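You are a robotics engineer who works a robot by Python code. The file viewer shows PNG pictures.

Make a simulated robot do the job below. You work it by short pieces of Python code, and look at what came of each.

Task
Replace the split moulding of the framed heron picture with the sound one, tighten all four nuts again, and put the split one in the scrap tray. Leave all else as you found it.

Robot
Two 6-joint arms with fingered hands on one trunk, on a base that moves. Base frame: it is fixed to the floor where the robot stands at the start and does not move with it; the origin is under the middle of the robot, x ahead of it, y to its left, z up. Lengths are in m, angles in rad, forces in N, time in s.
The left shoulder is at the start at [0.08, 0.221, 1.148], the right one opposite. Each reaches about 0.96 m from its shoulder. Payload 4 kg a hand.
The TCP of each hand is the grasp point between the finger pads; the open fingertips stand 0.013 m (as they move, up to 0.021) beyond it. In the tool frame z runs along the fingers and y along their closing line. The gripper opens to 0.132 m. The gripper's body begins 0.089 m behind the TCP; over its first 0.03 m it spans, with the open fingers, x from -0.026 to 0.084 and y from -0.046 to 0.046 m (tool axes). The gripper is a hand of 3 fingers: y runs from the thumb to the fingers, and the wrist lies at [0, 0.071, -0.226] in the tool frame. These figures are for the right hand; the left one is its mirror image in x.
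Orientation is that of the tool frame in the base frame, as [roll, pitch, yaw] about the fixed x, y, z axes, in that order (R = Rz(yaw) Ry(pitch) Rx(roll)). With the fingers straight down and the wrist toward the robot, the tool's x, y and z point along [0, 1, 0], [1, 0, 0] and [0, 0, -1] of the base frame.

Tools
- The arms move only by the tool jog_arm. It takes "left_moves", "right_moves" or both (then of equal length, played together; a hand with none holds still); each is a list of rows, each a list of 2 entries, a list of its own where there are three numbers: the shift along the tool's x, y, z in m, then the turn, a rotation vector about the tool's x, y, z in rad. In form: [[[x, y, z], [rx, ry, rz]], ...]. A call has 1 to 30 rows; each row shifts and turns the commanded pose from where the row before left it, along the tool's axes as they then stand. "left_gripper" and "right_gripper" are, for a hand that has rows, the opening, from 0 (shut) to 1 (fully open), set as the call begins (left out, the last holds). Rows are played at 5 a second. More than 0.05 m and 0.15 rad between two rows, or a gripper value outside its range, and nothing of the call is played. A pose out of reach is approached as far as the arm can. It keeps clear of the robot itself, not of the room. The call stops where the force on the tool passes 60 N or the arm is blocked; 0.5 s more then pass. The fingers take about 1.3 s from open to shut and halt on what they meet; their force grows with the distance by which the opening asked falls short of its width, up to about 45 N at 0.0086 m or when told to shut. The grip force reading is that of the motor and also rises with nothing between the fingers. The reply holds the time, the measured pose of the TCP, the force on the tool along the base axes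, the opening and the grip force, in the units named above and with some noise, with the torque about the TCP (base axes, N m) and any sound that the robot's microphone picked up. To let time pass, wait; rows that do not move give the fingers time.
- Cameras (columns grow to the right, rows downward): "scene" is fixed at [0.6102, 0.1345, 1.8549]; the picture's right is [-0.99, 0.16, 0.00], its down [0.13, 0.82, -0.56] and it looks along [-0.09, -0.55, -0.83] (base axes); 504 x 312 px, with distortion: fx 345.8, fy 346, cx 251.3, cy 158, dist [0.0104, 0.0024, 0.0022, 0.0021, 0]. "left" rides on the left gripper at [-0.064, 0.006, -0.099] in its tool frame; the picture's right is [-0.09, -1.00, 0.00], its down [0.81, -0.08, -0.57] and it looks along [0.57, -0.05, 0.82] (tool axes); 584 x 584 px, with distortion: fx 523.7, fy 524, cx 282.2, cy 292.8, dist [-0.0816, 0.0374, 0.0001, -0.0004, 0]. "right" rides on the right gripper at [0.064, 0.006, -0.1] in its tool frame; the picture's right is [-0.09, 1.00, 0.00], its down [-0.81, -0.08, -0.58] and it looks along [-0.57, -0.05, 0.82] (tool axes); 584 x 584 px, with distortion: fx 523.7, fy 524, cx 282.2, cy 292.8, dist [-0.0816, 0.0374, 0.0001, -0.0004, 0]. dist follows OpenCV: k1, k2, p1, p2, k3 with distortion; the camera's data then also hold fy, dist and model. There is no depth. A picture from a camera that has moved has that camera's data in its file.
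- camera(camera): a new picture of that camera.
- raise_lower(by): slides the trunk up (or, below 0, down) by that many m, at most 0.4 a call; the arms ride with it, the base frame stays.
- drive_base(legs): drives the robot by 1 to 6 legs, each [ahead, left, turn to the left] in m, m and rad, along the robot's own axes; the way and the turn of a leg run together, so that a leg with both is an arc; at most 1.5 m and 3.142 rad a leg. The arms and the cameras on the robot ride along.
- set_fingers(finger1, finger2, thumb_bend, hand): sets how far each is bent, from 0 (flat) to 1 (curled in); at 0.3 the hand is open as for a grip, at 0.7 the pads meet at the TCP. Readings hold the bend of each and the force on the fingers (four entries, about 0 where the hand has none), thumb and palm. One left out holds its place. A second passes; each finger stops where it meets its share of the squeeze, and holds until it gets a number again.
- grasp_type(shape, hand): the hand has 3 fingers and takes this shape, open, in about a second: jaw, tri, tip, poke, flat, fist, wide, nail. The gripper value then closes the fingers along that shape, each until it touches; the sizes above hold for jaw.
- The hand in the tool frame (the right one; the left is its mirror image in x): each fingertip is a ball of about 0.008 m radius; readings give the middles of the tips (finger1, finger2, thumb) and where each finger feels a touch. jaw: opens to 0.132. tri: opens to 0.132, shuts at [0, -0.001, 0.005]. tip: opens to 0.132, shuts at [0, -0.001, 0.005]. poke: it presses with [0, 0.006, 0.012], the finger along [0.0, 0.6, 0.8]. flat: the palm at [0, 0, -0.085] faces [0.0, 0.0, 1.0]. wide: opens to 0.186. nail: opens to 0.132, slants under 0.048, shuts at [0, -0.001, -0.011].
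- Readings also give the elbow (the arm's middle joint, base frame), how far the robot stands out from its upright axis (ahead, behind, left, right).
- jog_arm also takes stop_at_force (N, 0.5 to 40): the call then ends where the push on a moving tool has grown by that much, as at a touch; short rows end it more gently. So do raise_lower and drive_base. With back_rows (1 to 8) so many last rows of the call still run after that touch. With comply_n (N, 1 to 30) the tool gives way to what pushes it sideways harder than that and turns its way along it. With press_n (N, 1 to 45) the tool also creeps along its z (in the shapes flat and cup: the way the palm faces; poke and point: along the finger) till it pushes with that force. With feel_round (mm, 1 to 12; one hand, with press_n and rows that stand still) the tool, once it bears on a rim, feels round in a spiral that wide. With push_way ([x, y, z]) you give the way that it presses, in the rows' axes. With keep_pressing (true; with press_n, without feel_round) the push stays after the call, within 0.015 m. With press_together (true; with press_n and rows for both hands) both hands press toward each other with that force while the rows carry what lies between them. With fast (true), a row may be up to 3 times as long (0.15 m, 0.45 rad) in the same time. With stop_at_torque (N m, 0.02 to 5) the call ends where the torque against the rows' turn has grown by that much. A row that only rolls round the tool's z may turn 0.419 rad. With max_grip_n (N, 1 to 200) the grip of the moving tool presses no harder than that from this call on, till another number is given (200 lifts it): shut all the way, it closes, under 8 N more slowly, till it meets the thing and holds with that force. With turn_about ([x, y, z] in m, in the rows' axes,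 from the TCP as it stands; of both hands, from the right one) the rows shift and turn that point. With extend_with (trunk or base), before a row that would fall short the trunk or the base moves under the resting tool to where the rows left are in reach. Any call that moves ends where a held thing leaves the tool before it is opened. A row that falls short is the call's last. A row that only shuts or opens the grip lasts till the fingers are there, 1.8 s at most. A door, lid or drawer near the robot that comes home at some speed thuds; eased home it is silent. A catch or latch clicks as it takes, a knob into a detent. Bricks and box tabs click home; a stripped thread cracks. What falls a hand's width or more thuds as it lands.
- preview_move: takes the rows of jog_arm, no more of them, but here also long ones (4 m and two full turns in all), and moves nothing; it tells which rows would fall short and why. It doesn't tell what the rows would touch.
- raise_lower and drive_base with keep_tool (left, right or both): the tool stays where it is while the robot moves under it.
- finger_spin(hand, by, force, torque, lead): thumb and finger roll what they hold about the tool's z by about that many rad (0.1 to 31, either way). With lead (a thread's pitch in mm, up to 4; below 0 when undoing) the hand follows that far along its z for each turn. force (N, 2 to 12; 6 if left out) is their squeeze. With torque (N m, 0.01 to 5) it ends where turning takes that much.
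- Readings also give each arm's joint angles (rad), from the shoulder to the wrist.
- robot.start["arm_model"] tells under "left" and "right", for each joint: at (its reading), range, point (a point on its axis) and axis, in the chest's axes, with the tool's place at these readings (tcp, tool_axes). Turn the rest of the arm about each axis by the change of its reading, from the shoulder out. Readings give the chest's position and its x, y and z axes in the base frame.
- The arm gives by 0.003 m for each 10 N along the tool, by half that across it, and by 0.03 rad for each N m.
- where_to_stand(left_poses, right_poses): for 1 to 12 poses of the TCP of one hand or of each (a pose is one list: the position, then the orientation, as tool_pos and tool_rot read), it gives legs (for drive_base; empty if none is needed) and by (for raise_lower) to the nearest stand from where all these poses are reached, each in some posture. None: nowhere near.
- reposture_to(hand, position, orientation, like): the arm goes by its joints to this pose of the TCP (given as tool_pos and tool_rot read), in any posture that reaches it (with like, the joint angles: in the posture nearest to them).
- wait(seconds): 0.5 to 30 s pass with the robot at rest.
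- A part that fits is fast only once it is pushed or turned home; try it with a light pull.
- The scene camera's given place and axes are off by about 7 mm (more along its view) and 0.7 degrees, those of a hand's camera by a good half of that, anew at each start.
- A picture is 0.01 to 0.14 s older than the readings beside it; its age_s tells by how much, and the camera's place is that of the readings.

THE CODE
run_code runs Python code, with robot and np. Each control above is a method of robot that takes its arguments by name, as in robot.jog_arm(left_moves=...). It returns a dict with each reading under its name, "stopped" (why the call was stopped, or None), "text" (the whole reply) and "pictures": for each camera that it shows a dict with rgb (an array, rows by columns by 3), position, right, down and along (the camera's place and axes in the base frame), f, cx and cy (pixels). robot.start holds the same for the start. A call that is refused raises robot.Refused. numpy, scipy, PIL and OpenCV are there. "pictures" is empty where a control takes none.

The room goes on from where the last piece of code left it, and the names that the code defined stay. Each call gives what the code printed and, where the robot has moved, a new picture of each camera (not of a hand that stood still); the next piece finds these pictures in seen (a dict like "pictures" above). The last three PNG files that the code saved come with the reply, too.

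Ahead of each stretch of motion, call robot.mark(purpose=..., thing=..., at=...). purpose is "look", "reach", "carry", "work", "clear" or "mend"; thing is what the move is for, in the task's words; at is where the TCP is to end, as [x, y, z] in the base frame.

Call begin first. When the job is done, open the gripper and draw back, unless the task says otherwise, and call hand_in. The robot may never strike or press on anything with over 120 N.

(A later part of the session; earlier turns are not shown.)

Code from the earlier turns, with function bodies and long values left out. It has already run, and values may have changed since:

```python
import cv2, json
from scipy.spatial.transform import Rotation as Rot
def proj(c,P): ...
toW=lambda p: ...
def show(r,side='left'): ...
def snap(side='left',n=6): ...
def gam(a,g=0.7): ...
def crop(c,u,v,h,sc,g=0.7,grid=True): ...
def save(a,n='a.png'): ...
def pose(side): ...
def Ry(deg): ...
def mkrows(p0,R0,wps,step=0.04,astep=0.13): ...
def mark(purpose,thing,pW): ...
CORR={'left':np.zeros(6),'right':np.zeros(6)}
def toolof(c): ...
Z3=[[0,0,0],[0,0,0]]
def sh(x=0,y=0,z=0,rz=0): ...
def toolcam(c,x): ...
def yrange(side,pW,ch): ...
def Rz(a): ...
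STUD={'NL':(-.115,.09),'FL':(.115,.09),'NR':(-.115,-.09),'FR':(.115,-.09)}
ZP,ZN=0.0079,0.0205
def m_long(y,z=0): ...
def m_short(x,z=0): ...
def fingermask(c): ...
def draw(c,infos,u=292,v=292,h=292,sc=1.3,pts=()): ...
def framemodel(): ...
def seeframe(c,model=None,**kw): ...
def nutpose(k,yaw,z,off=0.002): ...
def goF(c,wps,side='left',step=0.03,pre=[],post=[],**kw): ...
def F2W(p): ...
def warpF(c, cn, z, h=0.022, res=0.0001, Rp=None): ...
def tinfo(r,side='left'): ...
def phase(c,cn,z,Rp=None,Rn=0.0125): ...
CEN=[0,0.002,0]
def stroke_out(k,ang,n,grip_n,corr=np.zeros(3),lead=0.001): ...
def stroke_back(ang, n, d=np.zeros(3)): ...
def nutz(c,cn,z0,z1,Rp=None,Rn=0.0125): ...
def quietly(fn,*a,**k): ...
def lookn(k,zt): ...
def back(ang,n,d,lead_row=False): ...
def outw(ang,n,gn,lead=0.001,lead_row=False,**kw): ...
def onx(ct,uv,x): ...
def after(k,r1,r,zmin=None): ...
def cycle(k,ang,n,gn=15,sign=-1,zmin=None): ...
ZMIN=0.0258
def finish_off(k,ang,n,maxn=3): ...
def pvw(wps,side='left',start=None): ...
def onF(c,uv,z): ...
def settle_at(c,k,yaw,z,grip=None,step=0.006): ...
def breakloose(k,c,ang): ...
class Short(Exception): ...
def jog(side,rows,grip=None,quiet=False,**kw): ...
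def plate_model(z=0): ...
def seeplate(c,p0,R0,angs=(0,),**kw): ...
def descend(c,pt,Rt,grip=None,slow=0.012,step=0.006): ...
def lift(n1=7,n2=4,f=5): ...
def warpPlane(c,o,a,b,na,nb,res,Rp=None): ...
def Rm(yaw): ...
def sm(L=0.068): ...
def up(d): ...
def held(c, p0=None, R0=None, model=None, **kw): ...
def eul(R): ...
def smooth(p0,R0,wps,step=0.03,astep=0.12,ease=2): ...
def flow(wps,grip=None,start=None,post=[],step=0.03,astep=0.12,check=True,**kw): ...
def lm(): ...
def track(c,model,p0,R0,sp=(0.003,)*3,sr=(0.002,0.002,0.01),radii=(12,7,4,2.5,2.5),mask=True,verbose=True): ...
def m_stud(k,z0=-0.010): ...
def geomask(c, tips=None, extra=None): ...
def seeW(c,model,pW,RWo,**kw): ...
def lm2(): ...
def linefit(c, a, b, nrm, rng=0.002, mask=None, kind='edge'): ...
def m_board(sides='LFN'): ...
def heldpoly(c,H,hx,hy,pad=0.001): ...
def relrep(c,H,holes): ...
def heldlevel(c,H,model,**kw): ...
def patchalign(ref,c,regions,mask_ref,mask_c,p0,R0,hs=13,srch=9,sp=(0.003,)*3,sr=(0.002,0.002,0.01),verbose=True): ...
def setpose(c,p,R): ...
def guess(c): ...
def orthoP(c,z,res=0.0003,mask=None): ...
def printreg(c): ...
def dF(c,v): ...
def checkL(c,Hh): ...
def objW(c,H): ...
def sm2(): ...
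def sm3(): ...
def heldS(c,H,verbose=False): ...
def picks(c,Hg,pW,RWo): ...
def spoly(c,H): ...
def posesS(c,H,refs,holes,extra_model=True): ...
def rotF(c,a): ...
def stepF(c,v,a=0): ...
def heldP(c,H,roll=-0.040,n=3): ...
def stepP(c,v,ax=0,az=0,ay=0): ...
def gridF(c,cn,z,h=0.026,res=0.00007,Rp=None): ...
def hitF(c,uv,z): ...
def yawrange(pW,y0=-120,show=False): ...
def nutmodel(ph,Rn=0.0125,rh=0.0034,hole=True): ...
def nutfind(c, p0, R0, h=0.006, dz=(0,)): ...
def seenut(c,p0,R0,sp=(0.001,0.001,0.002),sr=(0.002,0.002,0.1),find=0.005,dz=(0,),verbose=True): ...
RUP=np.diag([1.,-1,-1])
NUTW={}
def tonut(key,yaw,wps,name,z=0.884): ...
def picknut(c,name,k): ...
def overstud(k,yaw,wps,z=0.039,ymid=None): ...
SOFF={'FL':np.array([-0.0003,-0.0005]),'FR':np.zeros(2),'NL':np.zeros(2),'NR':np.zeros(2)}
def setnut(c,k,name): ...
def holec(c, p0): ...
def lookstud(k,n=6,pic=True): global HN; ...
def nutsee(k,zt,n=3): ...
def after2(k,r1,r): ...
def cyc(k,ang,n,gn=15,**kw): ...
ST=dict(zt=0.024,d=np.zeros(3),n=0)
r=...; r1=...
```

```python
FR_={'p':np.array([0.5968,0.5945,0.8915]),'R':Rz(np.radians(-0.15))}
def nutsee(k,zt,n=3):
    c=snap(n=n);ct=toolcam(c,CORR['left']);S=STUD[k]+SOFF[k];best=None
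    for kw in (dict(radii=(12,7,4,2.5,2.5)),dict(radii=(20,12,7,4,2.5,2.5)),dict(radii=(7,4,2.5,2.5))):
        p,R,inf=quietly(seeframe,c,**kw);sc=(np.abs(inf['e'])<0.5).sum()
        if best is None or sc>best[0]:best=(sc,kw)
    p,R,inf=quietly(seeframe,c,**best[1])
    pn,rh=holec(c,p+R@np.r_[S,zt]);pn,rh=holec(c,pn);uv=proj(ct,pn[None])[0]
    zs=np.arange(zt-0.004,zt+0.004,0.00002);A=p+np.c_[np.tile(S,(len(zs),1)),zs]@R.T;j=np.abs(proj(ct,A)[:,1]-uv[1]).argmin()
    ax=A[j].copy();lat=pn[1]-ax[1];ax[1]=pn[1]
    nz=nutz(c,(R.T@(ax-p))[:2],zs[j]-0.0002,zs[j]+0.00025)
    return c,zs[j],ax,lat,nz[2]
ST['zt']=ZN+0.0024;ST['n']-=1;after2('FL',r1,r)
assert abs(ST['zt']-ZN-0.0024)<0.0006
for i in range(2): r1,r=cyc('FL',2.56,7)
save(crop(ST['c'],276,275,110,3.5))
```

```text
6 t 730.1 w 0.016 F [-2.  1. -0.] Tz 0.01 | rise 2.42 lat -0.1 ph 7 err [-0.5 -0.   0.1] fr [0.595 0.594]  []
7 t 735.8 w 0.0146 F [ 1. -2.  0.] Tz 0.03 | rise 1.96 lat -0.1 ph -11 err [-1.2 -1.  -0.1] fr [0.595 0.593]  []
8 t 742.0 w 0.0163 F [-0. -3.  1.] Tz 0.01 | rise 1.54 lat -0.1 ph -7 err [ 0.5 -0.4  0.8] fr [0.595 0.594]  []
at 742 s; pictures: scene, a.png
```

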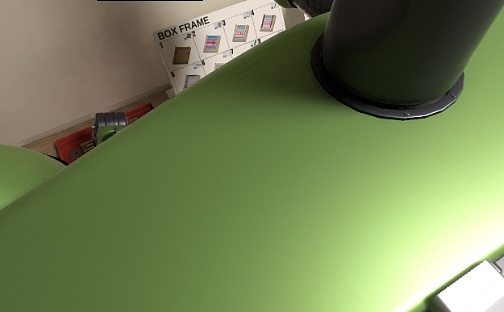

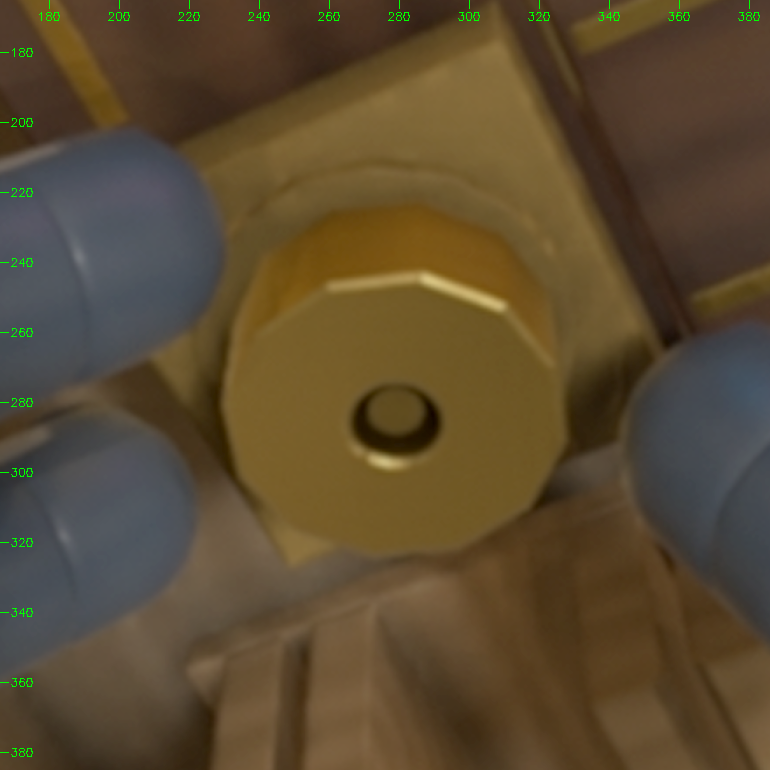

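```python
def yawW(r=None):
    p,R=pose('left');y=np.degrees(np.arctan2(R[1,1],R[0,1]));return y-360 if y>90 else y
def cycT(k,y0,ang,n,gn=15,tq=0.12):
    r1=outw(ang,n,gn,lead=0,lead_row=True,stop_at_torque=tq);y=yawW()
    if r1['stopped']:
        print('torque stop at yaw %.1f'%y,'Tz',r1['left_ft_torque'][2],'F',toW(r1['left_ft_force']).round(1),'w',r1['left_width']);print(r1['stopped']);return True
    r=back(-ang,n,ST['d'],lead_row=True);after2(k,r1,r);return False
r1,r=cyc('FL',2.56,7)
for i in range(4):
    if cycT('FL',-30,2.56,8): break
c=snap(n=3);save(crop(c,276,275,110,3.5))
```

```text
9 t 748.0 w 0.0173 F [-2. -1. -1.] Tz 0.01 | rise 1.22 lat -0.1 ph 9 err [-0.2 -0.4 -0.2] fr [0.596 0.595]  []
10 t 754.2 w 0.0153 F [-0. -0.  0.] Tz 0.05 | rise 1.02 lat -0.0 ph 3 err [ 0.1 -0.3  0.1] fr [0.595 0.595]  []
left t 757.2 W [0.7128 0.6835 0.9181] yaw -135.2 F [-0.5 -1.2 -0.5] w 0.0178 g 14.5 stop stopped in row 8 (left hand): the torque grew by the amount asked; the comm
torque stop at yaw -135.2 Tz -0.05 F [-0.5 -1.2 -0.5] w 0.0178
stopped in row 8 (left hand): the torque grew by the amount asked; the commanded pose is now the measured one
at 757 s; pictures: scene, left, a.png
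```

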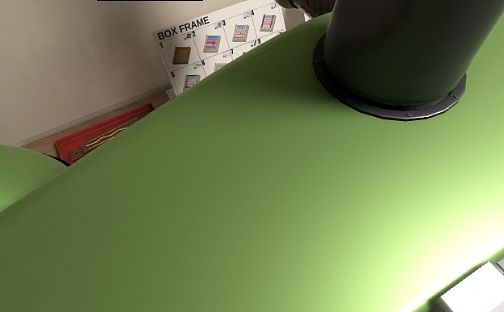

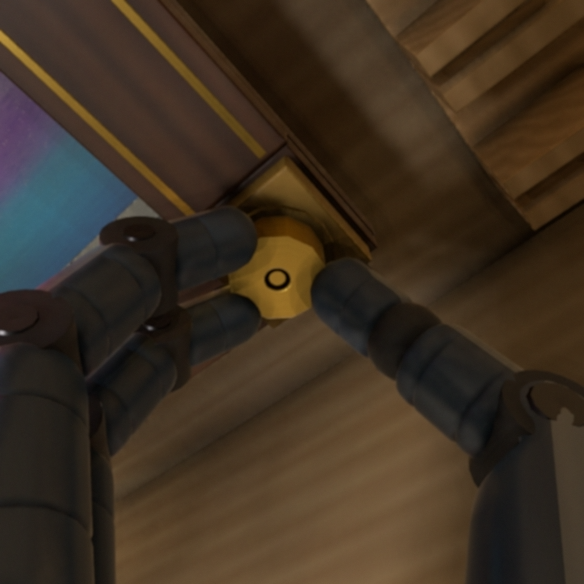

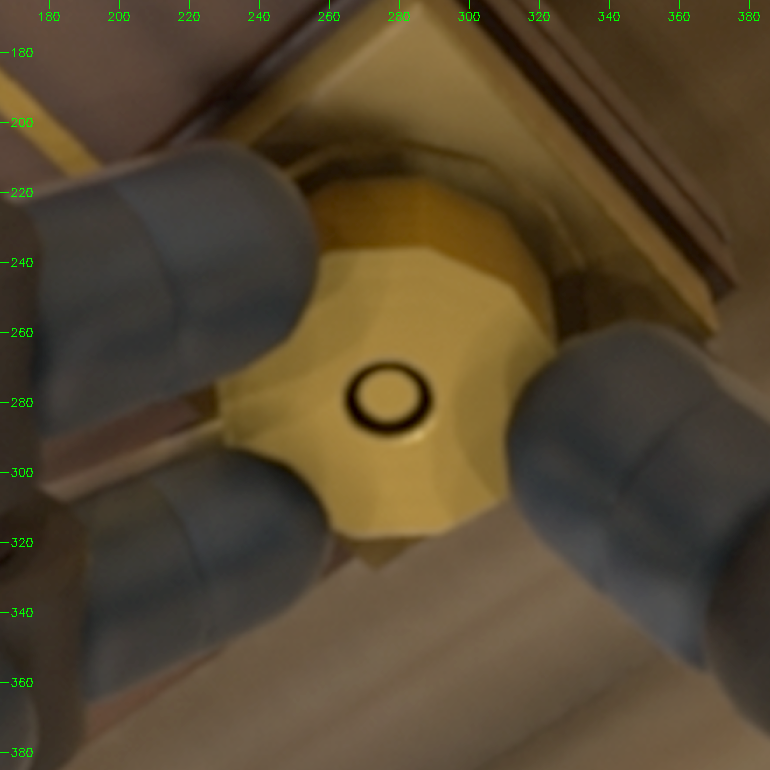

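```python
def nutph(k):
    c,zt,ax,lat,ph=nutsee(k,ST['zt']);p,R=c['fp'],c['fR']
    nz=nutz(c,(R.T@(ax-p))[:2],zt-0.0006,zt+0.0006);print('   rise %.2f lat %.1f phase %d'%((zt-ZN)*1000,lat*1000,nz[2]),'tcp',c['tpF'],'frame',c['Wp'],'yaw %.2f'%np.degrees(np.arctan2((toolof(c)[1]@R)[1,0],(toolof(c)[1]@R)[0,0])));return c
ST['zt']=ZN+0.0006;c0=nutph('FL')
r=jog('left',[Z3]+[sh(rz=0.08)]*4+[Z3]*3,grip=0.0,max_grip_n=200,turn_about=CEN,stop_at_torque=0.32);tinfo(r)
c=nutph('FL');save(np.hstack([warpF(x,STUD['FL'],ZN,h=0.028) for x in(c0,c)]))
```

```text
rise -0.48 lat -0.8 phase 5 tcp [0.1166 0.0908 0.0254] frame [0.598  0.5941 0.8912] yaw 0.68
left t 760.0 W [0.7132 0.6833 0.9205] yaw -153.1 F [-0.3 -0.6  4.6] w 0.0172 g 45.1 stop None
    tips [[-0.0117, 0.0151, 0.0039], [0.0127, 0.013, 0.0039], [0.0001, -0.0091, -0.0007]] F [20.0, 27.2, 0.1, 0.0, 44.4, 0.0] touch [[-0.0082, 0.0123, 0.0087], [0.0081, 0.01, 0.0091], [0.0014, -0.0099, 0.0086]] T [ 0.06 -0.02  0.25]
   rise -0.38 lat -1.0 phase -7 tcp [0.1167 0.0896 0.0272] frame [0.5972 0.5944 0.8917] yaw 0.20
at 760 s; pictures: scene, left, a.png
```

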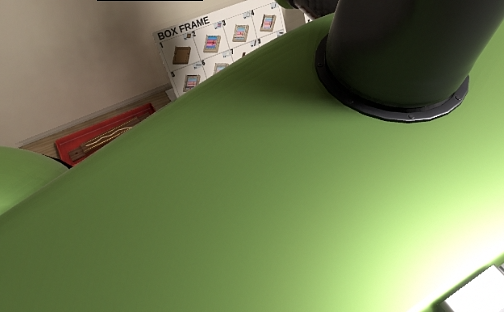

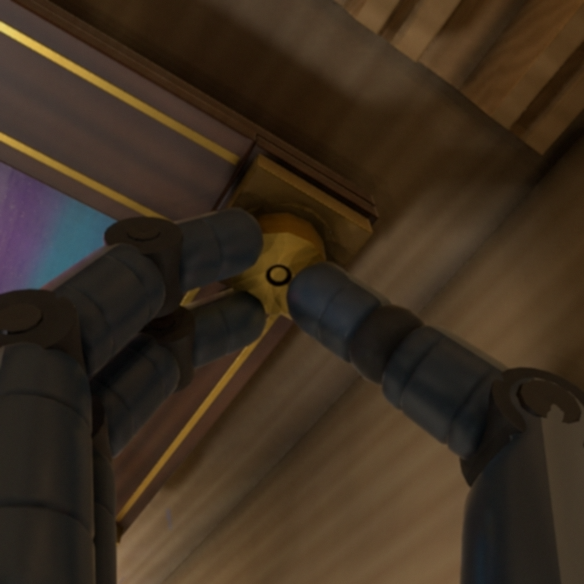

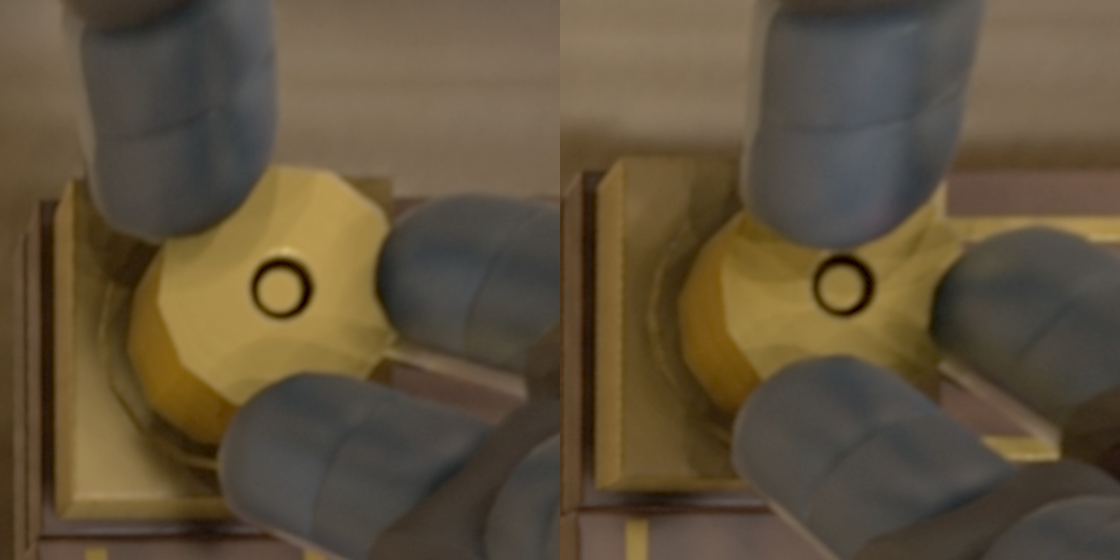

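```python
r=jog('left',[sh(rz=0.07)]*2+[Z3]*3,turn_about=CEN,stop_at_torque=0.12);tinfo(r)
c2=nutph('FL');save(np.hstack([warpF(x,STUD['FL'],ZN,h=0.028,res=0.00007) for x in(c,c2)]));print(r['text'])
```

```text
left t 761.1 W [0.7132 0.683  0.9205] yaw -160.8 F [-1.7 -1.4  4. ] w 0.0172 g 45.0 stop None
    tips [[-0.0117, 0.0151, 0.0039], [0.0127, 0.013, 0.0039], [0.0001, -0.0091, -0.0007]] F [20.2, 28.1, 0.0, 0.1, 43.6, 0.0] touch [[-0.0079, 0.0121, 0.0088], [0.0075, 0.0097, 0.0096], [0.002, -0.0088, 0.0092]] T [-0.01 -0.03  0.27]
   rise -0.66 lat -0.9 phase -14 tcp [0.1167 0.0894 0.0272] frame [0.5981 0.5943 0.8917] yaw 0.16
clock: 761.1
left_tool_pos: [0.888, -0.4319, 0.9205]
left_tool_rot: [-3.138, 0.007, -2.453]
left_ft_force: [-1.9, 1.1, 4.0]
left_mean force: [-1.98, 1.04, 3.73]
left_ft_torque: [-0.03, 0.0, 0.27]
left_width: 0.0172
left_grasp_force: 45.0
left_shape: tip
left_bend: [0.67, 0.68, 0.66]
left_finger forces: [20.2, 28.1, 0.0, 0.1, 43.6, 0.0]
left_fingertips: [[-0.0117, 0.0151, 0.0039], [0.0127, 0.013, 0.0039], [0.0001, -0.0091, -0.0007]]
left_touch: [[-0.0079, 0.0121, 0.0088], [0.0075, 0.0097, 0.0096], [0.002, -0.0088, 0.0092]]
left_joint angles: [-0.145, 0.157, 0.0, 1.379, -0.382, -0.927, -2.536]
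left_elbow: [0.7705, -0.0414, 1.1953]
right_tool_pos: [0.4071, -0.2732, 1.6603]
right_tool_rot: [-3.14, -0.002, 0.361]
right_ft_force: [-0.3, -1.0, 0.1]
right_mean force: [0.31, -0.19, -0.23]
right_ft_torque: [0.03, -0.01, 0.01]
right_width: 0.1319
right_grasp_force: 0.1
right_shape: jaw
right_bend: [0.3, 0.3, 0.3]
right_finger forces: [0.0, 0.0, 0.1, 0.0, 0.0, 0.0]
right_fingertips: [[0.0111, 0.0735, 0.0044], [-0.012, 0.0742, 0.0053], [0.0001, -0.0749, 0.0044]]
right_joint angles: [-0.033, 1.484, 0.0, 2.142, -0.023, 1.96, 0.017]
right_elbow: [0.4809, -0.4473, 1.5674]
left joints allow a turn about the tool's z of: [0.175, -5.76]
trunk travel left (down, up): [-0.813, 0.027]
robot x, y, heading: [0.5121, 0.0479, -1.208]
stands out: [0.641, 0.29, 0.302, 0.296]
chest position: [0.5151, 0.0451, 1.5606]
chest axes: [[0.3527, -0.9357, -0.0021], [0.9357, 0.3527, 0.0004], [0.0004, -0.0021, 1.0]]
stops so far: 2
at 761 s; pictures: scene, left, a.png
```

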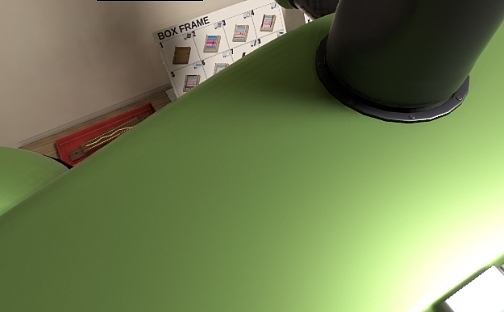

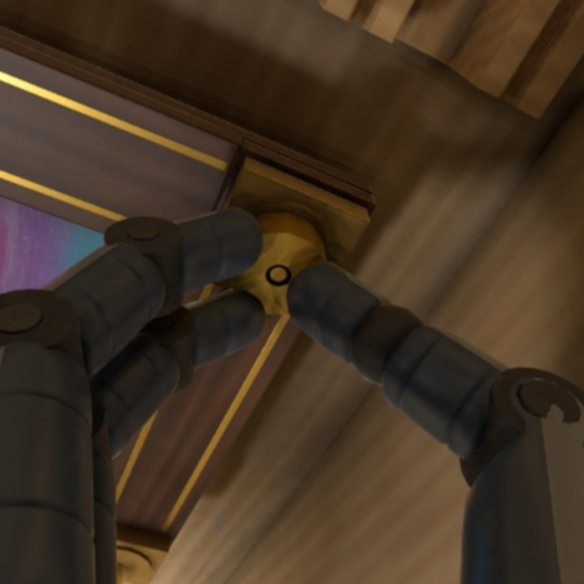

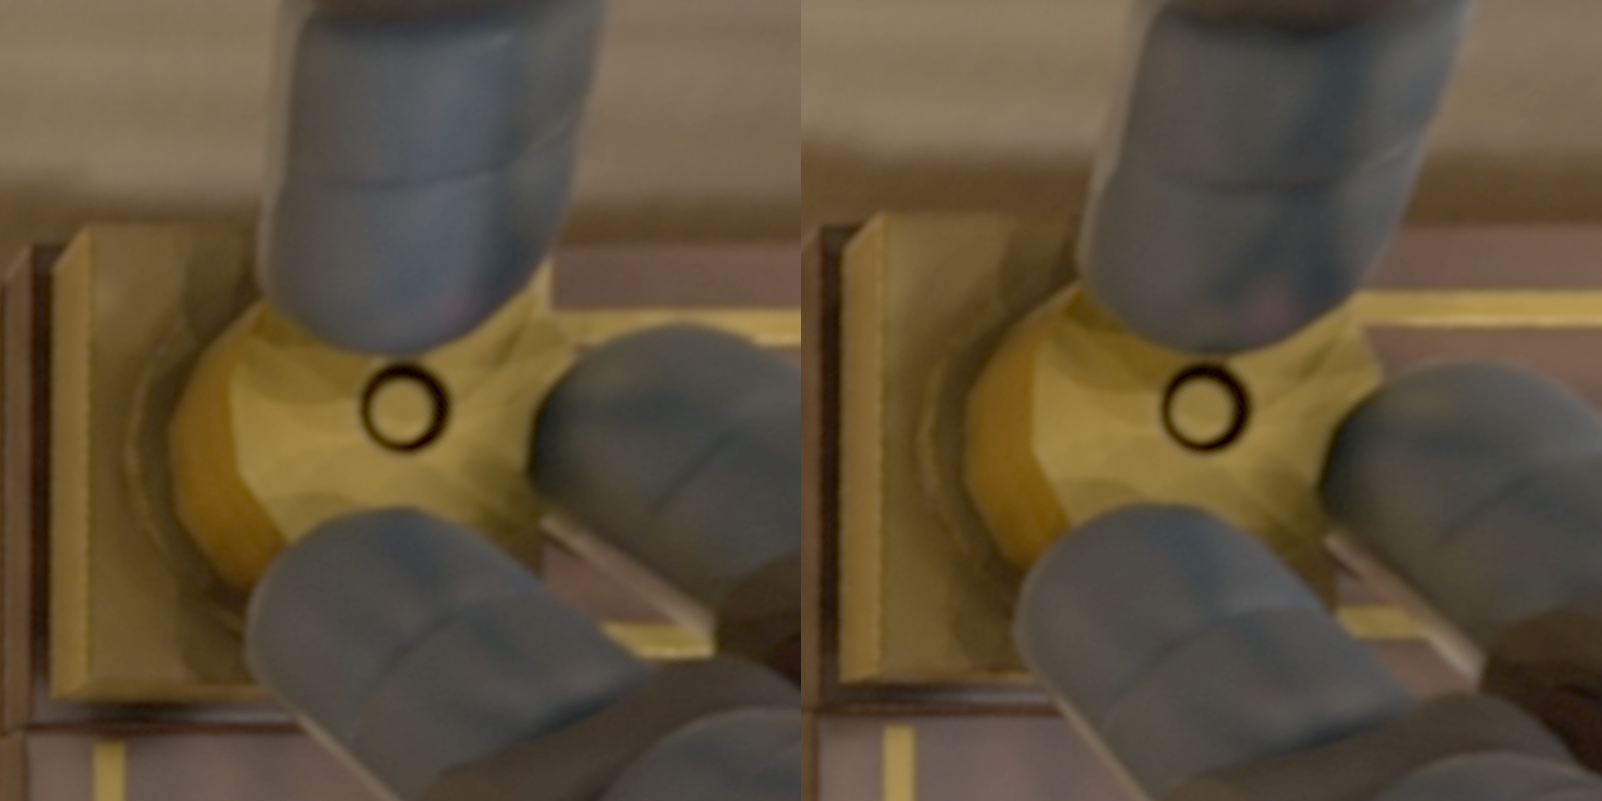

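```python
DONE={'FL':c2}
mark('clear','far left nut',F2W(np.r_[STUD['FL'],0.05]))
r=jog('left',[Z3,sh(z=-0.006),sh(z=-0.014)],grip=0.033/0.132,quiet=True)
DONE['FL']=snap(n=3)
R=Ry(-125);pt=np.r_[NUTW['nFR'][:2],0.884+0.060]-0.0018*R[:,1]
mark('reach','far right nut',np.r_[pt[:2],0.864])
r=flow([([0.70,0.665,0.953],Ry(-158)),([0.60,0.53,0.96],Ry(-140)),(pt,R)],step=0.04)
r=robot.raise_lower(by=-0.060);show(r);print(r['chest position'],r['stopped'])
def seebench(key):
    c=snap(n=4);tp,tR=toolof(c);p,Rn,inf=seenut(c,tR.T@(np.r_[NUTW[key][:2],0.8605]-tp),tR.T,sp=(0.001,0.001,0.0015))
    c['np']=p;c['nup']=tR.T@[0,0,1.];print('   nut in W',tp+tR@p);save(np.hstack([draw(c,[inf],280,240,110,3.5)]));return c
c=seebench('nFR');save(crop(DONE['FL'],276,240,110,3.5),'b.png')
```

```text
left t 767.2 W [0.5176 0.3991 0.9427] yaw -124.8 F [ 0.1 -0.7  0.4] w 0.0329 g 0.0 stop None
left t 768.5 W [0.5176 0.3986 0.8835] yaw -124.92 z [-0.0017 -0.0007 -1.    ] F [-0.7  0.7  0.4] w 0.0329 g 0.0 stop None
[0.5142, 0.0455, 1.501] None
   nut top in tool [-0.89  3.09 20.82] axis [ 0.002 -0.002  1.   ] score 32.2/52
   nut in W [0.5151 0.3982 0.8603]
at 768 s; pictures: scene, right, left, a.png, b.png
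```

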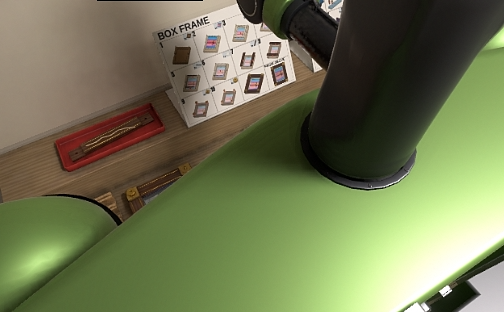

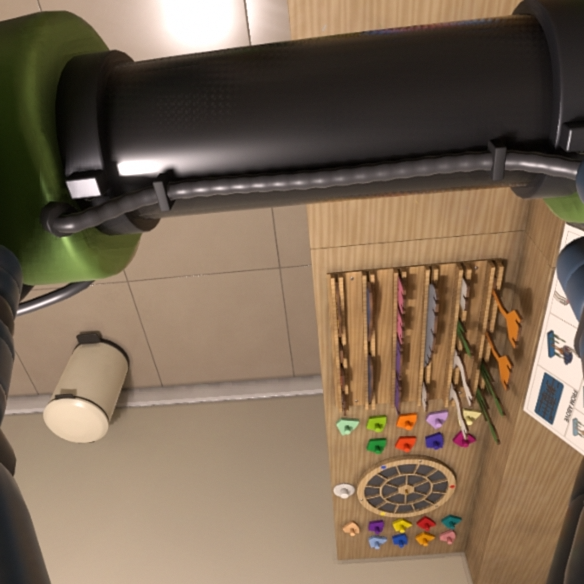

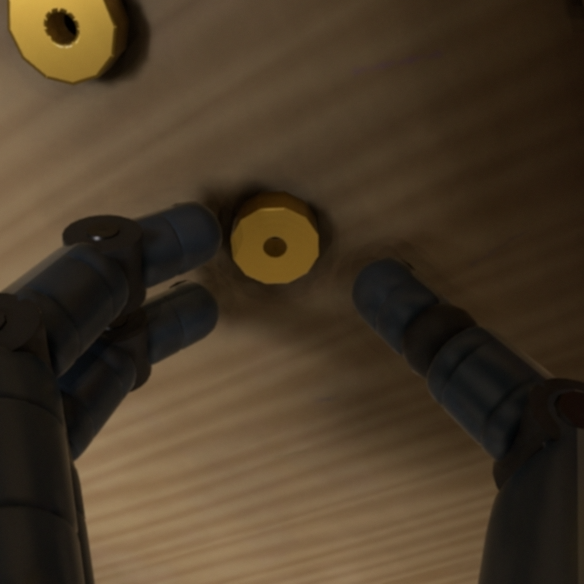

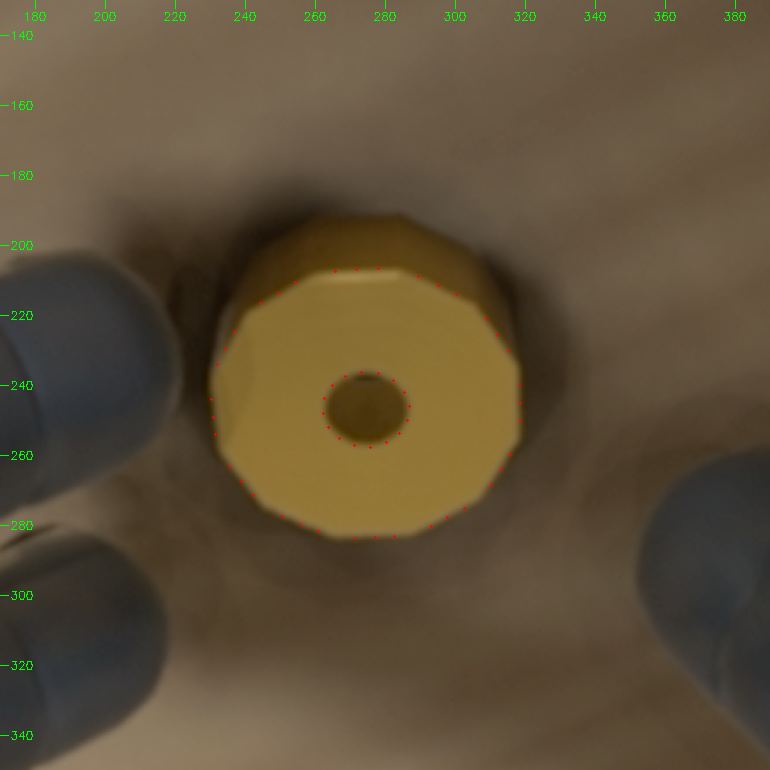

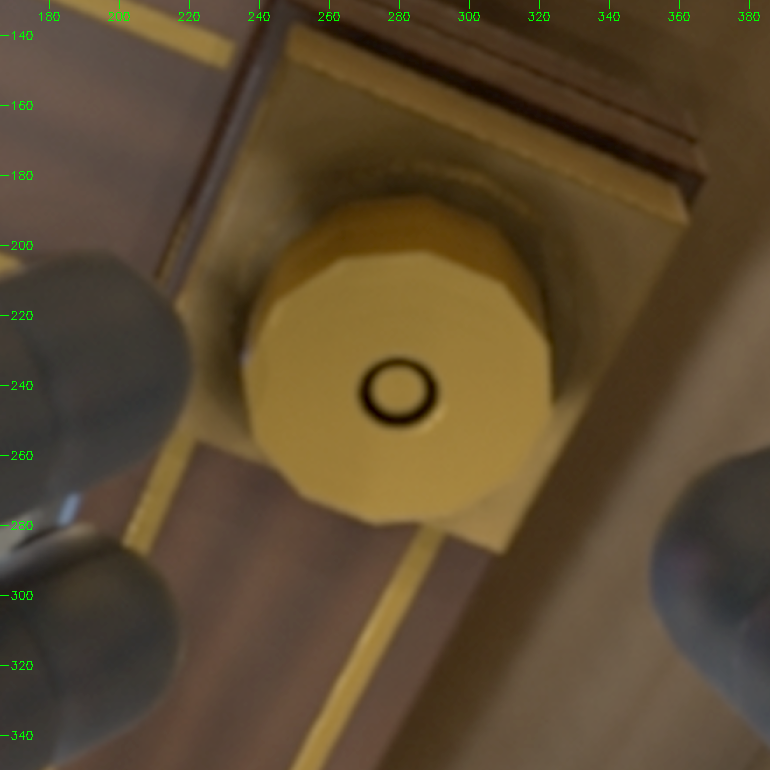

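```python
HN=picknut(c,'far right nut','FR')
for z in (0.052,0.046,0.040,0.028): print(z,yawrange(F2W(np.r_[STUD['FR'],z]),y0=-110))
for p in ([0.56,0.43,0.94],[0.62,0.46,0.948],[0.67,0.485,0.948]): print(p,yawrange(p,y0=-125))
```

```text
left t 770.2 W [0.5161 0.3984 0.8655] yaw -124.9 F [ 0.7 -0.1 -0.6] w 0.0329 g 0.0 stop None
    tips [[-0.012, 0.0249, 0.0048], [0.0124, 0.025, 0.0049], [0.0003, -0.0269, 0.0039]] F [0.0, 0.0, 0.1, 0.0, 0.0, 0.0] touch None T [-0.01  0.    0.03]
left t 771.7 W [0.5162 0.3984 0.8654] yaw -124.9 F [ 0.7  0.2 -0.2] w 0.0158 g 6.6 stop None
    tips [[-0.0119, 0.016, 0.0045], [0.0116, 0.017, 0.0044], [-0.0004, -0.0151, 0.0036]] F [2.7, 3.1, 0.1, 0.1, 6.0, 0.1] touch [[-0.0068, 0.0115, 0.0053], [0.0075, 0.0129, 0.0046], [-0.0002, -0.0081, 0.0034]] T [-0.01 -0.03 -0.03]
left t 772.8 W [0.5175 0.3978 0.8806] yaw -124.9 F [-0.5  0.1 -1.2] w 0.0158 g 9.0 stop None
    tips [[-0.0119, 0.016, 0.0045], [0.0116, 0.017, 0.0044], [-0.0004, -0.0151, 0.0036]] F [3.6, 4.1, 0.1, 0.0, 7.8, 0.0] touch [[-0.007, 0.0114, 0.005], [0.0075, 0.0128, 0.0053], [-0.0002, -0.0097, 0.0041]] T [ 0.03 -0.01  0.  ]
   nut top in tool [0.54 2.93 3.32] axis [ 0.004 -0.034  0.999] score 19.4/38
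0.052 [-196, -76]
0.046 [-196, -70]
0.04 [-196, -64]
0.028 [-196, -53]
[0.56, 0.43, 0.94] [-217, -108]
[0.62, 0.46, 0.948] [-205, -102]
[0.67, 0.485, 0.948] [-199, -91]
at 773 s; pictures: scene, left, a.png
```

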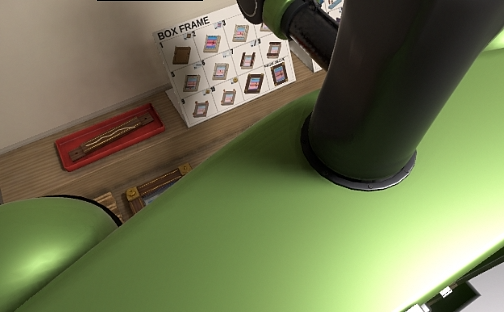

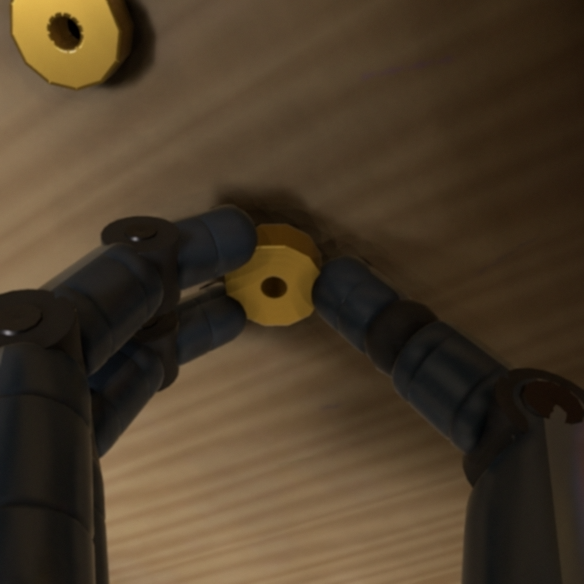

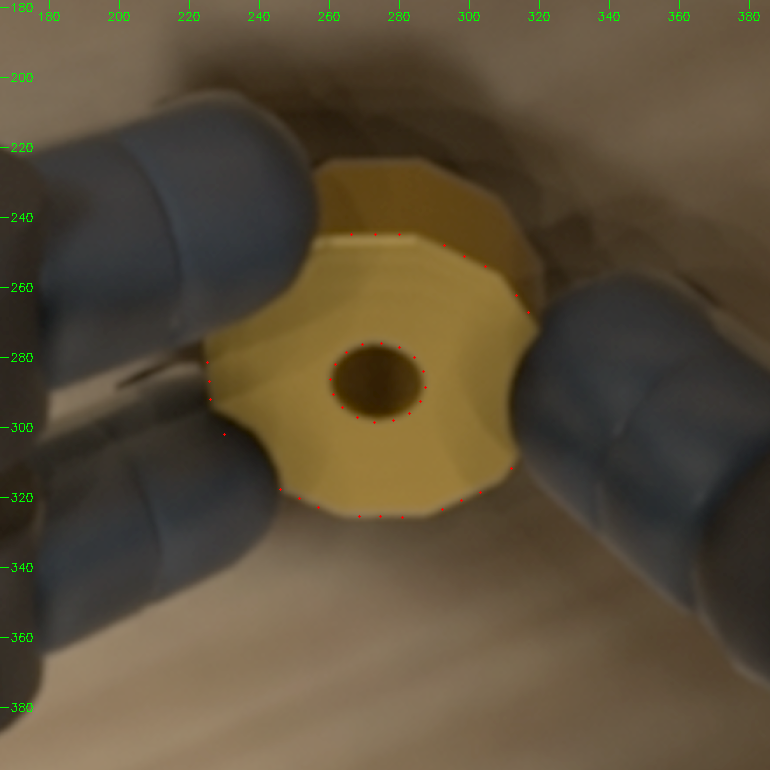

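```python
for dz in (0,0.005,0.01,0.015,0.02,0.03): print(dz,[yawrange(F2W(np.r_[STUD['FR'],z-dz]),y0=-110) for z in (0.052,0.039,0.028,0.0255)])
```

```text
0 [[-196, -76], [-196, -64], [-196, -53], [-196, -47]]
0.005 [[-196, -70], [-196, -64], [-196, 50], [-196, 50]]
0.01 [[-196, -70], [-196, -58], [-196, 50], [-196, 50]]
0.015 [[-196, -64], [-196, 50], [-196, 50], [-196, 50]]
0.02 [[-196, -58], [-196, 50], [-196, 50], [-196, 50]]
0.03 [[-196, 50], [-196, 50], [-196, -30], [-196, -36]]
at 773 s; pictures: scene
```

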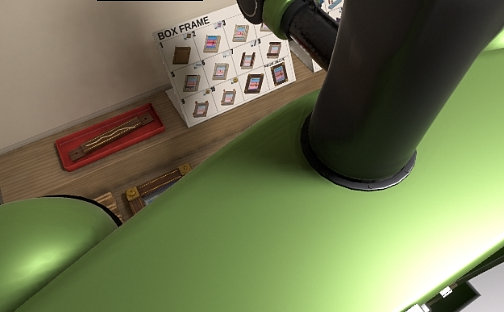

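```python
r=robot.raise_lower(by=0.015);print(r['chest position'],r['stopped'])
FR_={'p':np.array([0.5978,0.5942,0.8917]),'R':Rz(np.radians(0.0))}
def abovestud(k,yaw,wps,z=0.053):
    pt,Rt=nutpose(k,yaw,z,off=0.0025)
    r=flow(wps+[(F2W(pt),FR_['R']@Rt)],post=[Z3,Z3],step=0.03,astep=0.13)
    c=lookstud(k,n=8,pic=False);save(gridF(c,STUD[k],0.020,h=0.016,res=0.00004));return c
c=abovestud('FR',-72,[([0.535,0.412,0.93],Ry(-124)),([0.62,0.46,0.95],Ry(-112)),([0.68,0.49,0.95],Ry(-92))])
```

```text
[0.5136, 0.0453, 1.5131] None
left t 776.7 W [0.7125 0.5046 0.9458] yaw -72.0 F [ 0.2 -0.5  0.1] w 0.0161 g 8.8 stop None
  track n 67 / 67 inl 67 med 0.08 dx [-0.7  1.7 -0.2  0.1 -0.   2.2] sd [0.4 0.3 0.9 2.  2.  2.9]
  frame in W [0.5971 0.5959 0.8915] yaw 0.12 | tcp in frame [ 0.1139 -0.0893  0.0544] yaw -72.23
   nut in tool [0.57 2.94 3.32] r 3.20 | top rel. true stud [ 0.29 -1.91 51.07]
Traceback (most recent call last):
  File "code174", line 7, in <module>
    c=abovestud('FR',-72,[([0.535,0.412,0.93],Ry(-124)),([0.62,0.46,0.95],Ry(-112)),([0.68,0.49,0.95],Ry(-92))])
  File "code174", line 6, in abovestud
    c=lookstud(k,n=8,pic=False);save(gridF(c,STUD[k],0.020,h=0.016,res=0.00004));return c
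                                     ~~~~~^^^^^^^^^^^^^^^^^^^^^^^^^^^^^^^^^^^^^
  File "code132", line 9, in gridF
    for t in range(0,n,12): o[k,t:t+3]=(0,255,255);o[t:t+3,k]=(0,255,255)
                            ~^^^^^^^^^
IndexError: index 850 is out of bounds for axis 0 with size 800
at 777 s; pictures: scene, right, left
```

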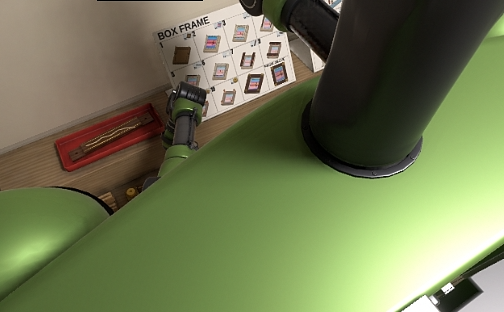

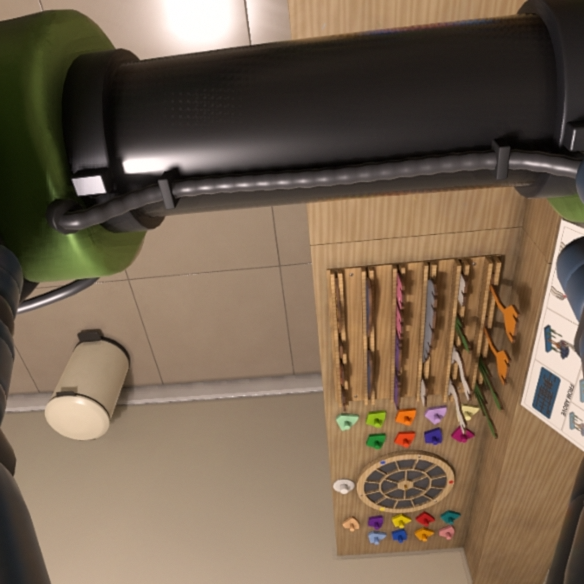

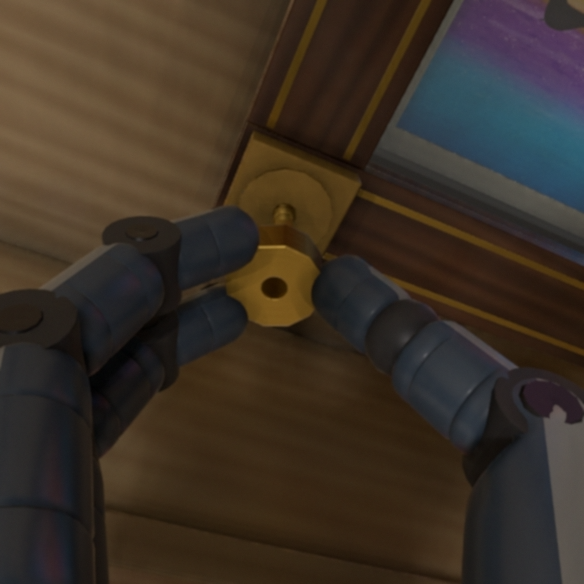

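```python
def gridS(c,cn,z,h=0.012,res=0.00003):
    o=np.ascontiguousarray(warpF(c,cn,z,h,res));n=o.shape[0];o=gam(o,0.9)
    o=np.ascontiguousarray(o)
    for d in np.arange(-int(h*1000)+1,int(h*1000)):
        k=int(round((h-d/1000)/res))
        cv2.line(o,(k,0),(k,8),(0,255,0),1);cv2.line(o,(0,k),(8,k),(0,255,0),1)
        cv2.putText(o,str(d),(k-6,22),0,0.4,(0,255,0),1);cv2.putText(o,str(d),(10,k+4),0,0.4,(0,255,0),1)
    k=int(round(h/res))
    for t in range(0,n,12): o[k,t:t+3]=(0,255,255);o[t:t+3,k]=(0,255,255)
    cv2.circle(o,(k,k),int(0.003/res),(255,0,255),1)
    return o
def abovestud(k,yaw,wps,z=0.053):
    pt,Rt=nutpose(k,yaw,z,off=0.0025)
    r=flow(wps+[(F2W(pt),FR_['R']@Rt)],post=[Z3,Z3],step=0.03,astep=0.13)
    c=lookstud(k,n=8,pic=False);save(np.hstack([gridS(c,STUD[k],0.020),gridS(c,STUD[k],0.0099)]));return c
c=lookstud('FR',n=10,pic=False);save(np.hstack([gridS(c,STUD['FR'],0.020),gridS(c,STUD['FR'],0.0099)]))
```

```text
track n 67 / 67 inl 67 med 0.08 dx [-0.7  1.7 -0.2  0.1 -0.   2.1] sd [0.4 0.3 0.9 2.  2.  2.9]
  frame in W [0.5971 0.5959 0.8915] yaw 0.12 | tcp in frame [ 0.1139 -0.0893  0.0544] yaw -72.22
   nut in tool [0.57 2.94 3.32] r 3.20 | top rel. true stud [ 0.31 -1.9  51.04]
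at 777 s; pictures: a.png
```

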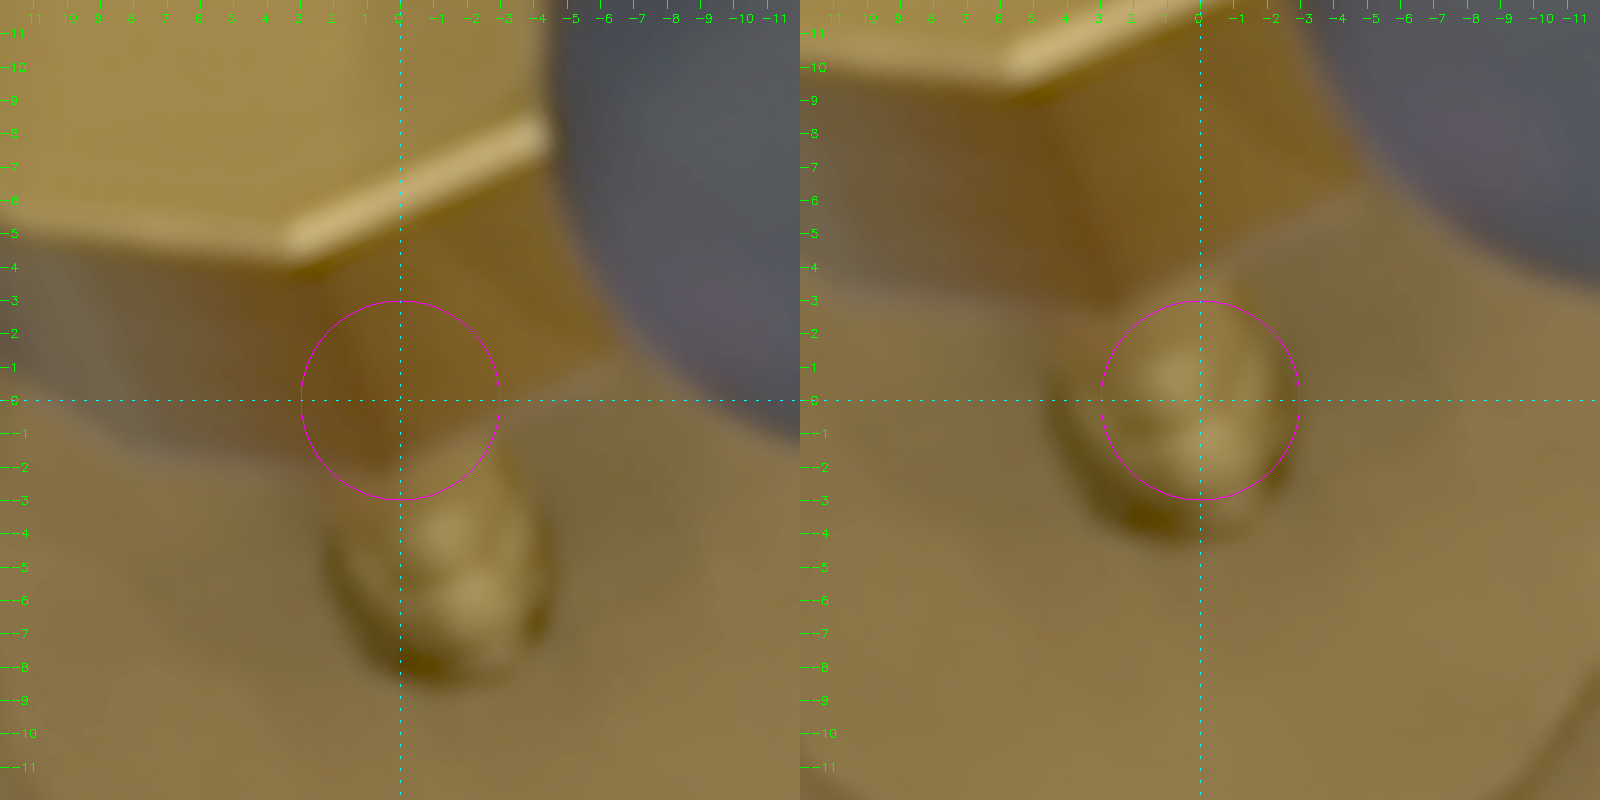

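```python
SOFF['FR']=np.array([-0.0002,0.0007])
def tohover(c,k,yaw,ztop=0.0345):
    Rt=Ry(yaw);pt=np.r_[STUD[k]+SOFF[k],ztop]-Rt@HN[0]
    rows=mkrows(c['tpF'],c['tRF'],[(pt,Rt)],0.006,0.13)
    t=robot.preview_move(left_moves=rows+[sh(z=0.01)])['text'].split('\n')[0]
    if 'every row' not in t: print(t);raise Short('preview')
    jog('left',rows+[Z3,Z3],quiet=True);return lookstud(k,pic=False)
def setnut(c,k,name):
    mark('work',name,F2W(np.r_[STUD[k],0.026]))
    e=np.r_[STUD[k]+SOFF[k]-c['ntop'][:2],0]
    if np.linalg.norm(e)>0.0012:
        jog('left',[stepF(c,e),Z3,Z3],quiet=True);c=lookstud(k,pic=False);e=np.r_[STUD[k]+SOFF[k]-c['ntop'][:2],0]
    n=int(np.ceil((c['ntop'][2]-0.0225)/0.0011))
    r=jog('left',[stepF(c,e*0.9+[0,0,-0.0005])]+[stepF(c,[0,0,-0.0011])]*n,stop_at_force=3);tinfo(r)
    return lookstud(k)
c=tohover(c,'FR',-38)
c=setnut(c,'FR','far right nut')
```

```text
left hand would fall short: row 3 (row 3: joint 5 at its end (1 is at the shoulder); short by 0.003 m and 0.122 rad; another posture of the arm reaches the last pose; with extend_with the robot looks for a place from which the rows are in reach)
Traceback (most recent call last):
  File "code176", line 16, in <module>
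    c=tohover(c,'FR',-38)
  File "code176", line 6, in tohover
    if 'every row' not in t: print(t);raise Short('preview')
                                      ^^^^^^^^^^^^^^^^^^^^^^
Short: preview
at 777 s; pictures: scene
```

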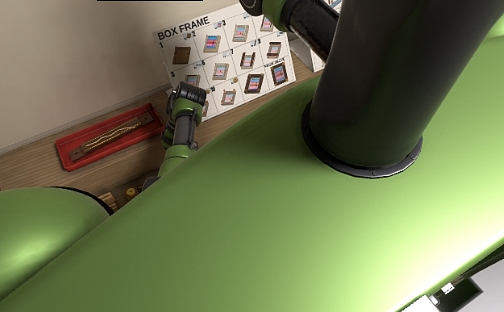

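```python
c=tohover(c,'FR',-70)
c=setnut(c,'FR','far right nut')
```

```text
track n 46 / 46 inl 46 med 0.12 dx [-0.8  0.4 -0.2 -0.   0.   2.3] sd [0.4 0.3 0.9 2.  2.  3.5]
  frame in W [0.597  0.5946 0.8915] yaw 0.13 | tcp in frame [ 0.1131 -0.0863  0.0373] yaw -70.18
   nut in tool [0.58 2.95 3.32] r 3.21 | top rel. true stud [-0.16  0.41 33.97]
left t 779.6 W [0.7122 0.5072 0.9259] yaw -70.0 F [-0.4 -0.3  0.2] w 0.0146 g 8.9 stop stopped in row 7 (left hand): the force on the tool changed by as much as w
    tips [[-0.0123, 0.013, 0.004], [0.0118, 0.0145, 0.0044], [0.0005, -0.0123, 0.0031]] F [3.6, 3.2, 0.0, 0.0, 5.2, 0.1] touch [[-0.0067, 0.011, 0.0109], [0.0069, 0.0125, 0.0103], [0.0005, -0.0087, 0.0032]] T [-0.03 -0.01  0.  ]
  track n 45 / 45 inl 44 med 0.08 dx [ 0.3  1.7  0.3 -0.   0.   2.2] sd [0.4 0.3 0.9 2.  2.  3.5]
  frame in W [0.5981 0.5959 0.892 ] yaw 0.12 | tcp in frame [ 0.1136 -0.0871  0.034 ] yaw -70.22
   nut in tool [1.28 3.12 3.32] r 3.15 | top rel. true stud [ 1.08 -0.35 30.68]
at 780 s; pictures: scene, left, a.png
```

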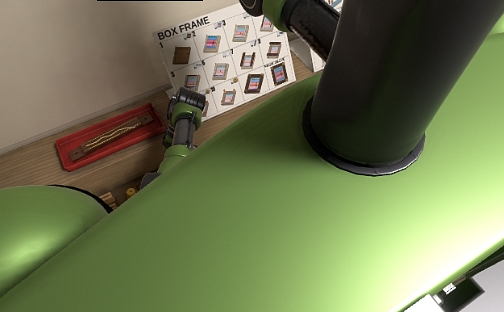

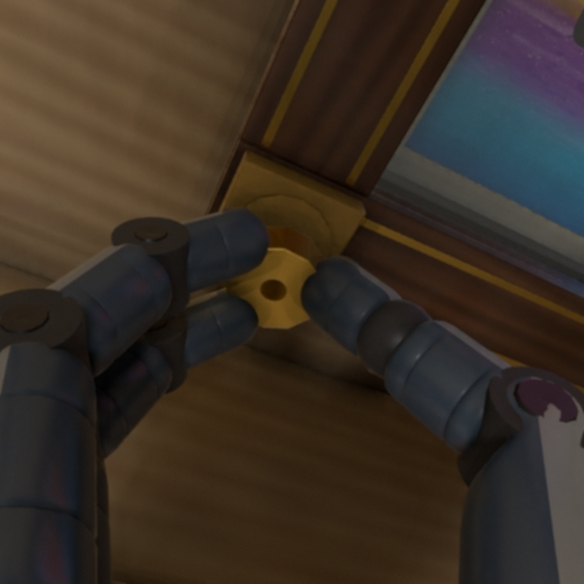

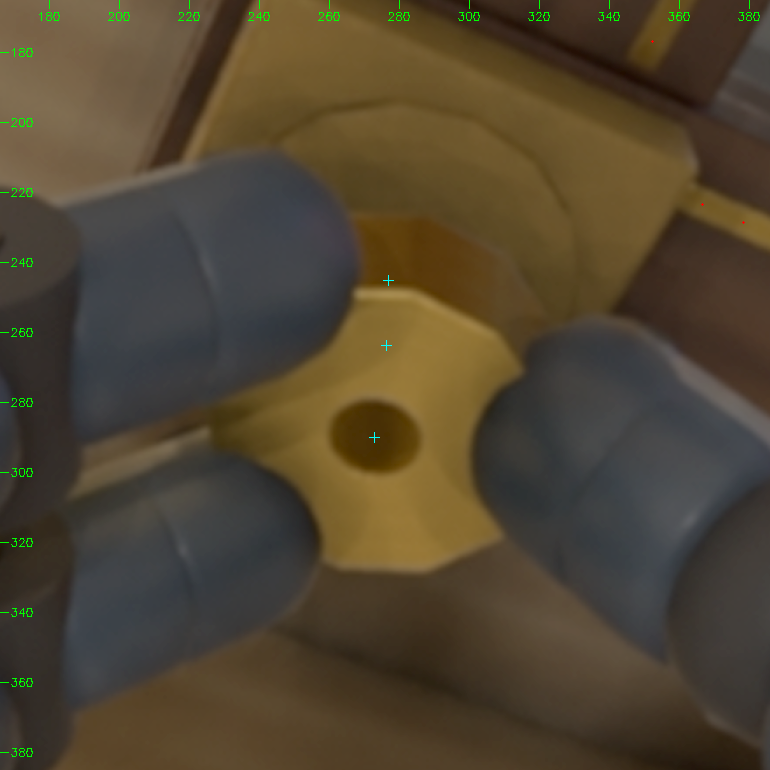

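```python
c=snap(n=10);seeframe(c)
ims=[]
for tl in (-0.2,-0.1,0,0.1,0.2):
    R0=Rot.from_rotvec([tl,0,0]).as_matrix()@RUP
    p,R,inf=seenut(c,HN[0],R0,sr=(0.1,0.1,0.1),find=0)
    ims.append(draw(c,[inf],276,280,65,4))
save(np.hstack(ims[:3]),'a.png');save(crop(c,276,275,65,7),'b.png')
```

```text
track n 45 / 45 inl 43 med 0.11 dx [ 0.3  1.7  0.4 -0.   0.   2.5] sd [0.4 0.4 0.9 2.  2.  3.6]
  frame in W [0.5981 0.5959 0.8921] yaw 0.14 | tcp in frame [ 0.1136 -0.0872  0.034 ] yaw -70.24
   nut top in tool [1.68 3.29 3.16] axis [-0.035  0.196  0.98 ] score 12.9/27
   nut top in tool [1.51 2.86 3.25] axis [-0.002 -0.006  1.   ] score 9.6/30
   nut top in tool [1.45 2.88 3.43] axis [ 0.003 -0.07   0.998] score 13.5/31
   nut top in tool [1.37 3.   3.51] axis [ 0.014 -0.111  0.994] score 14.0/30
   nut top in tool [1.21 3.21 3.65] axis [ 0.019 -0.186  0.982] score 12.1/29
at 780 s; pictures: a.png, b.png
```

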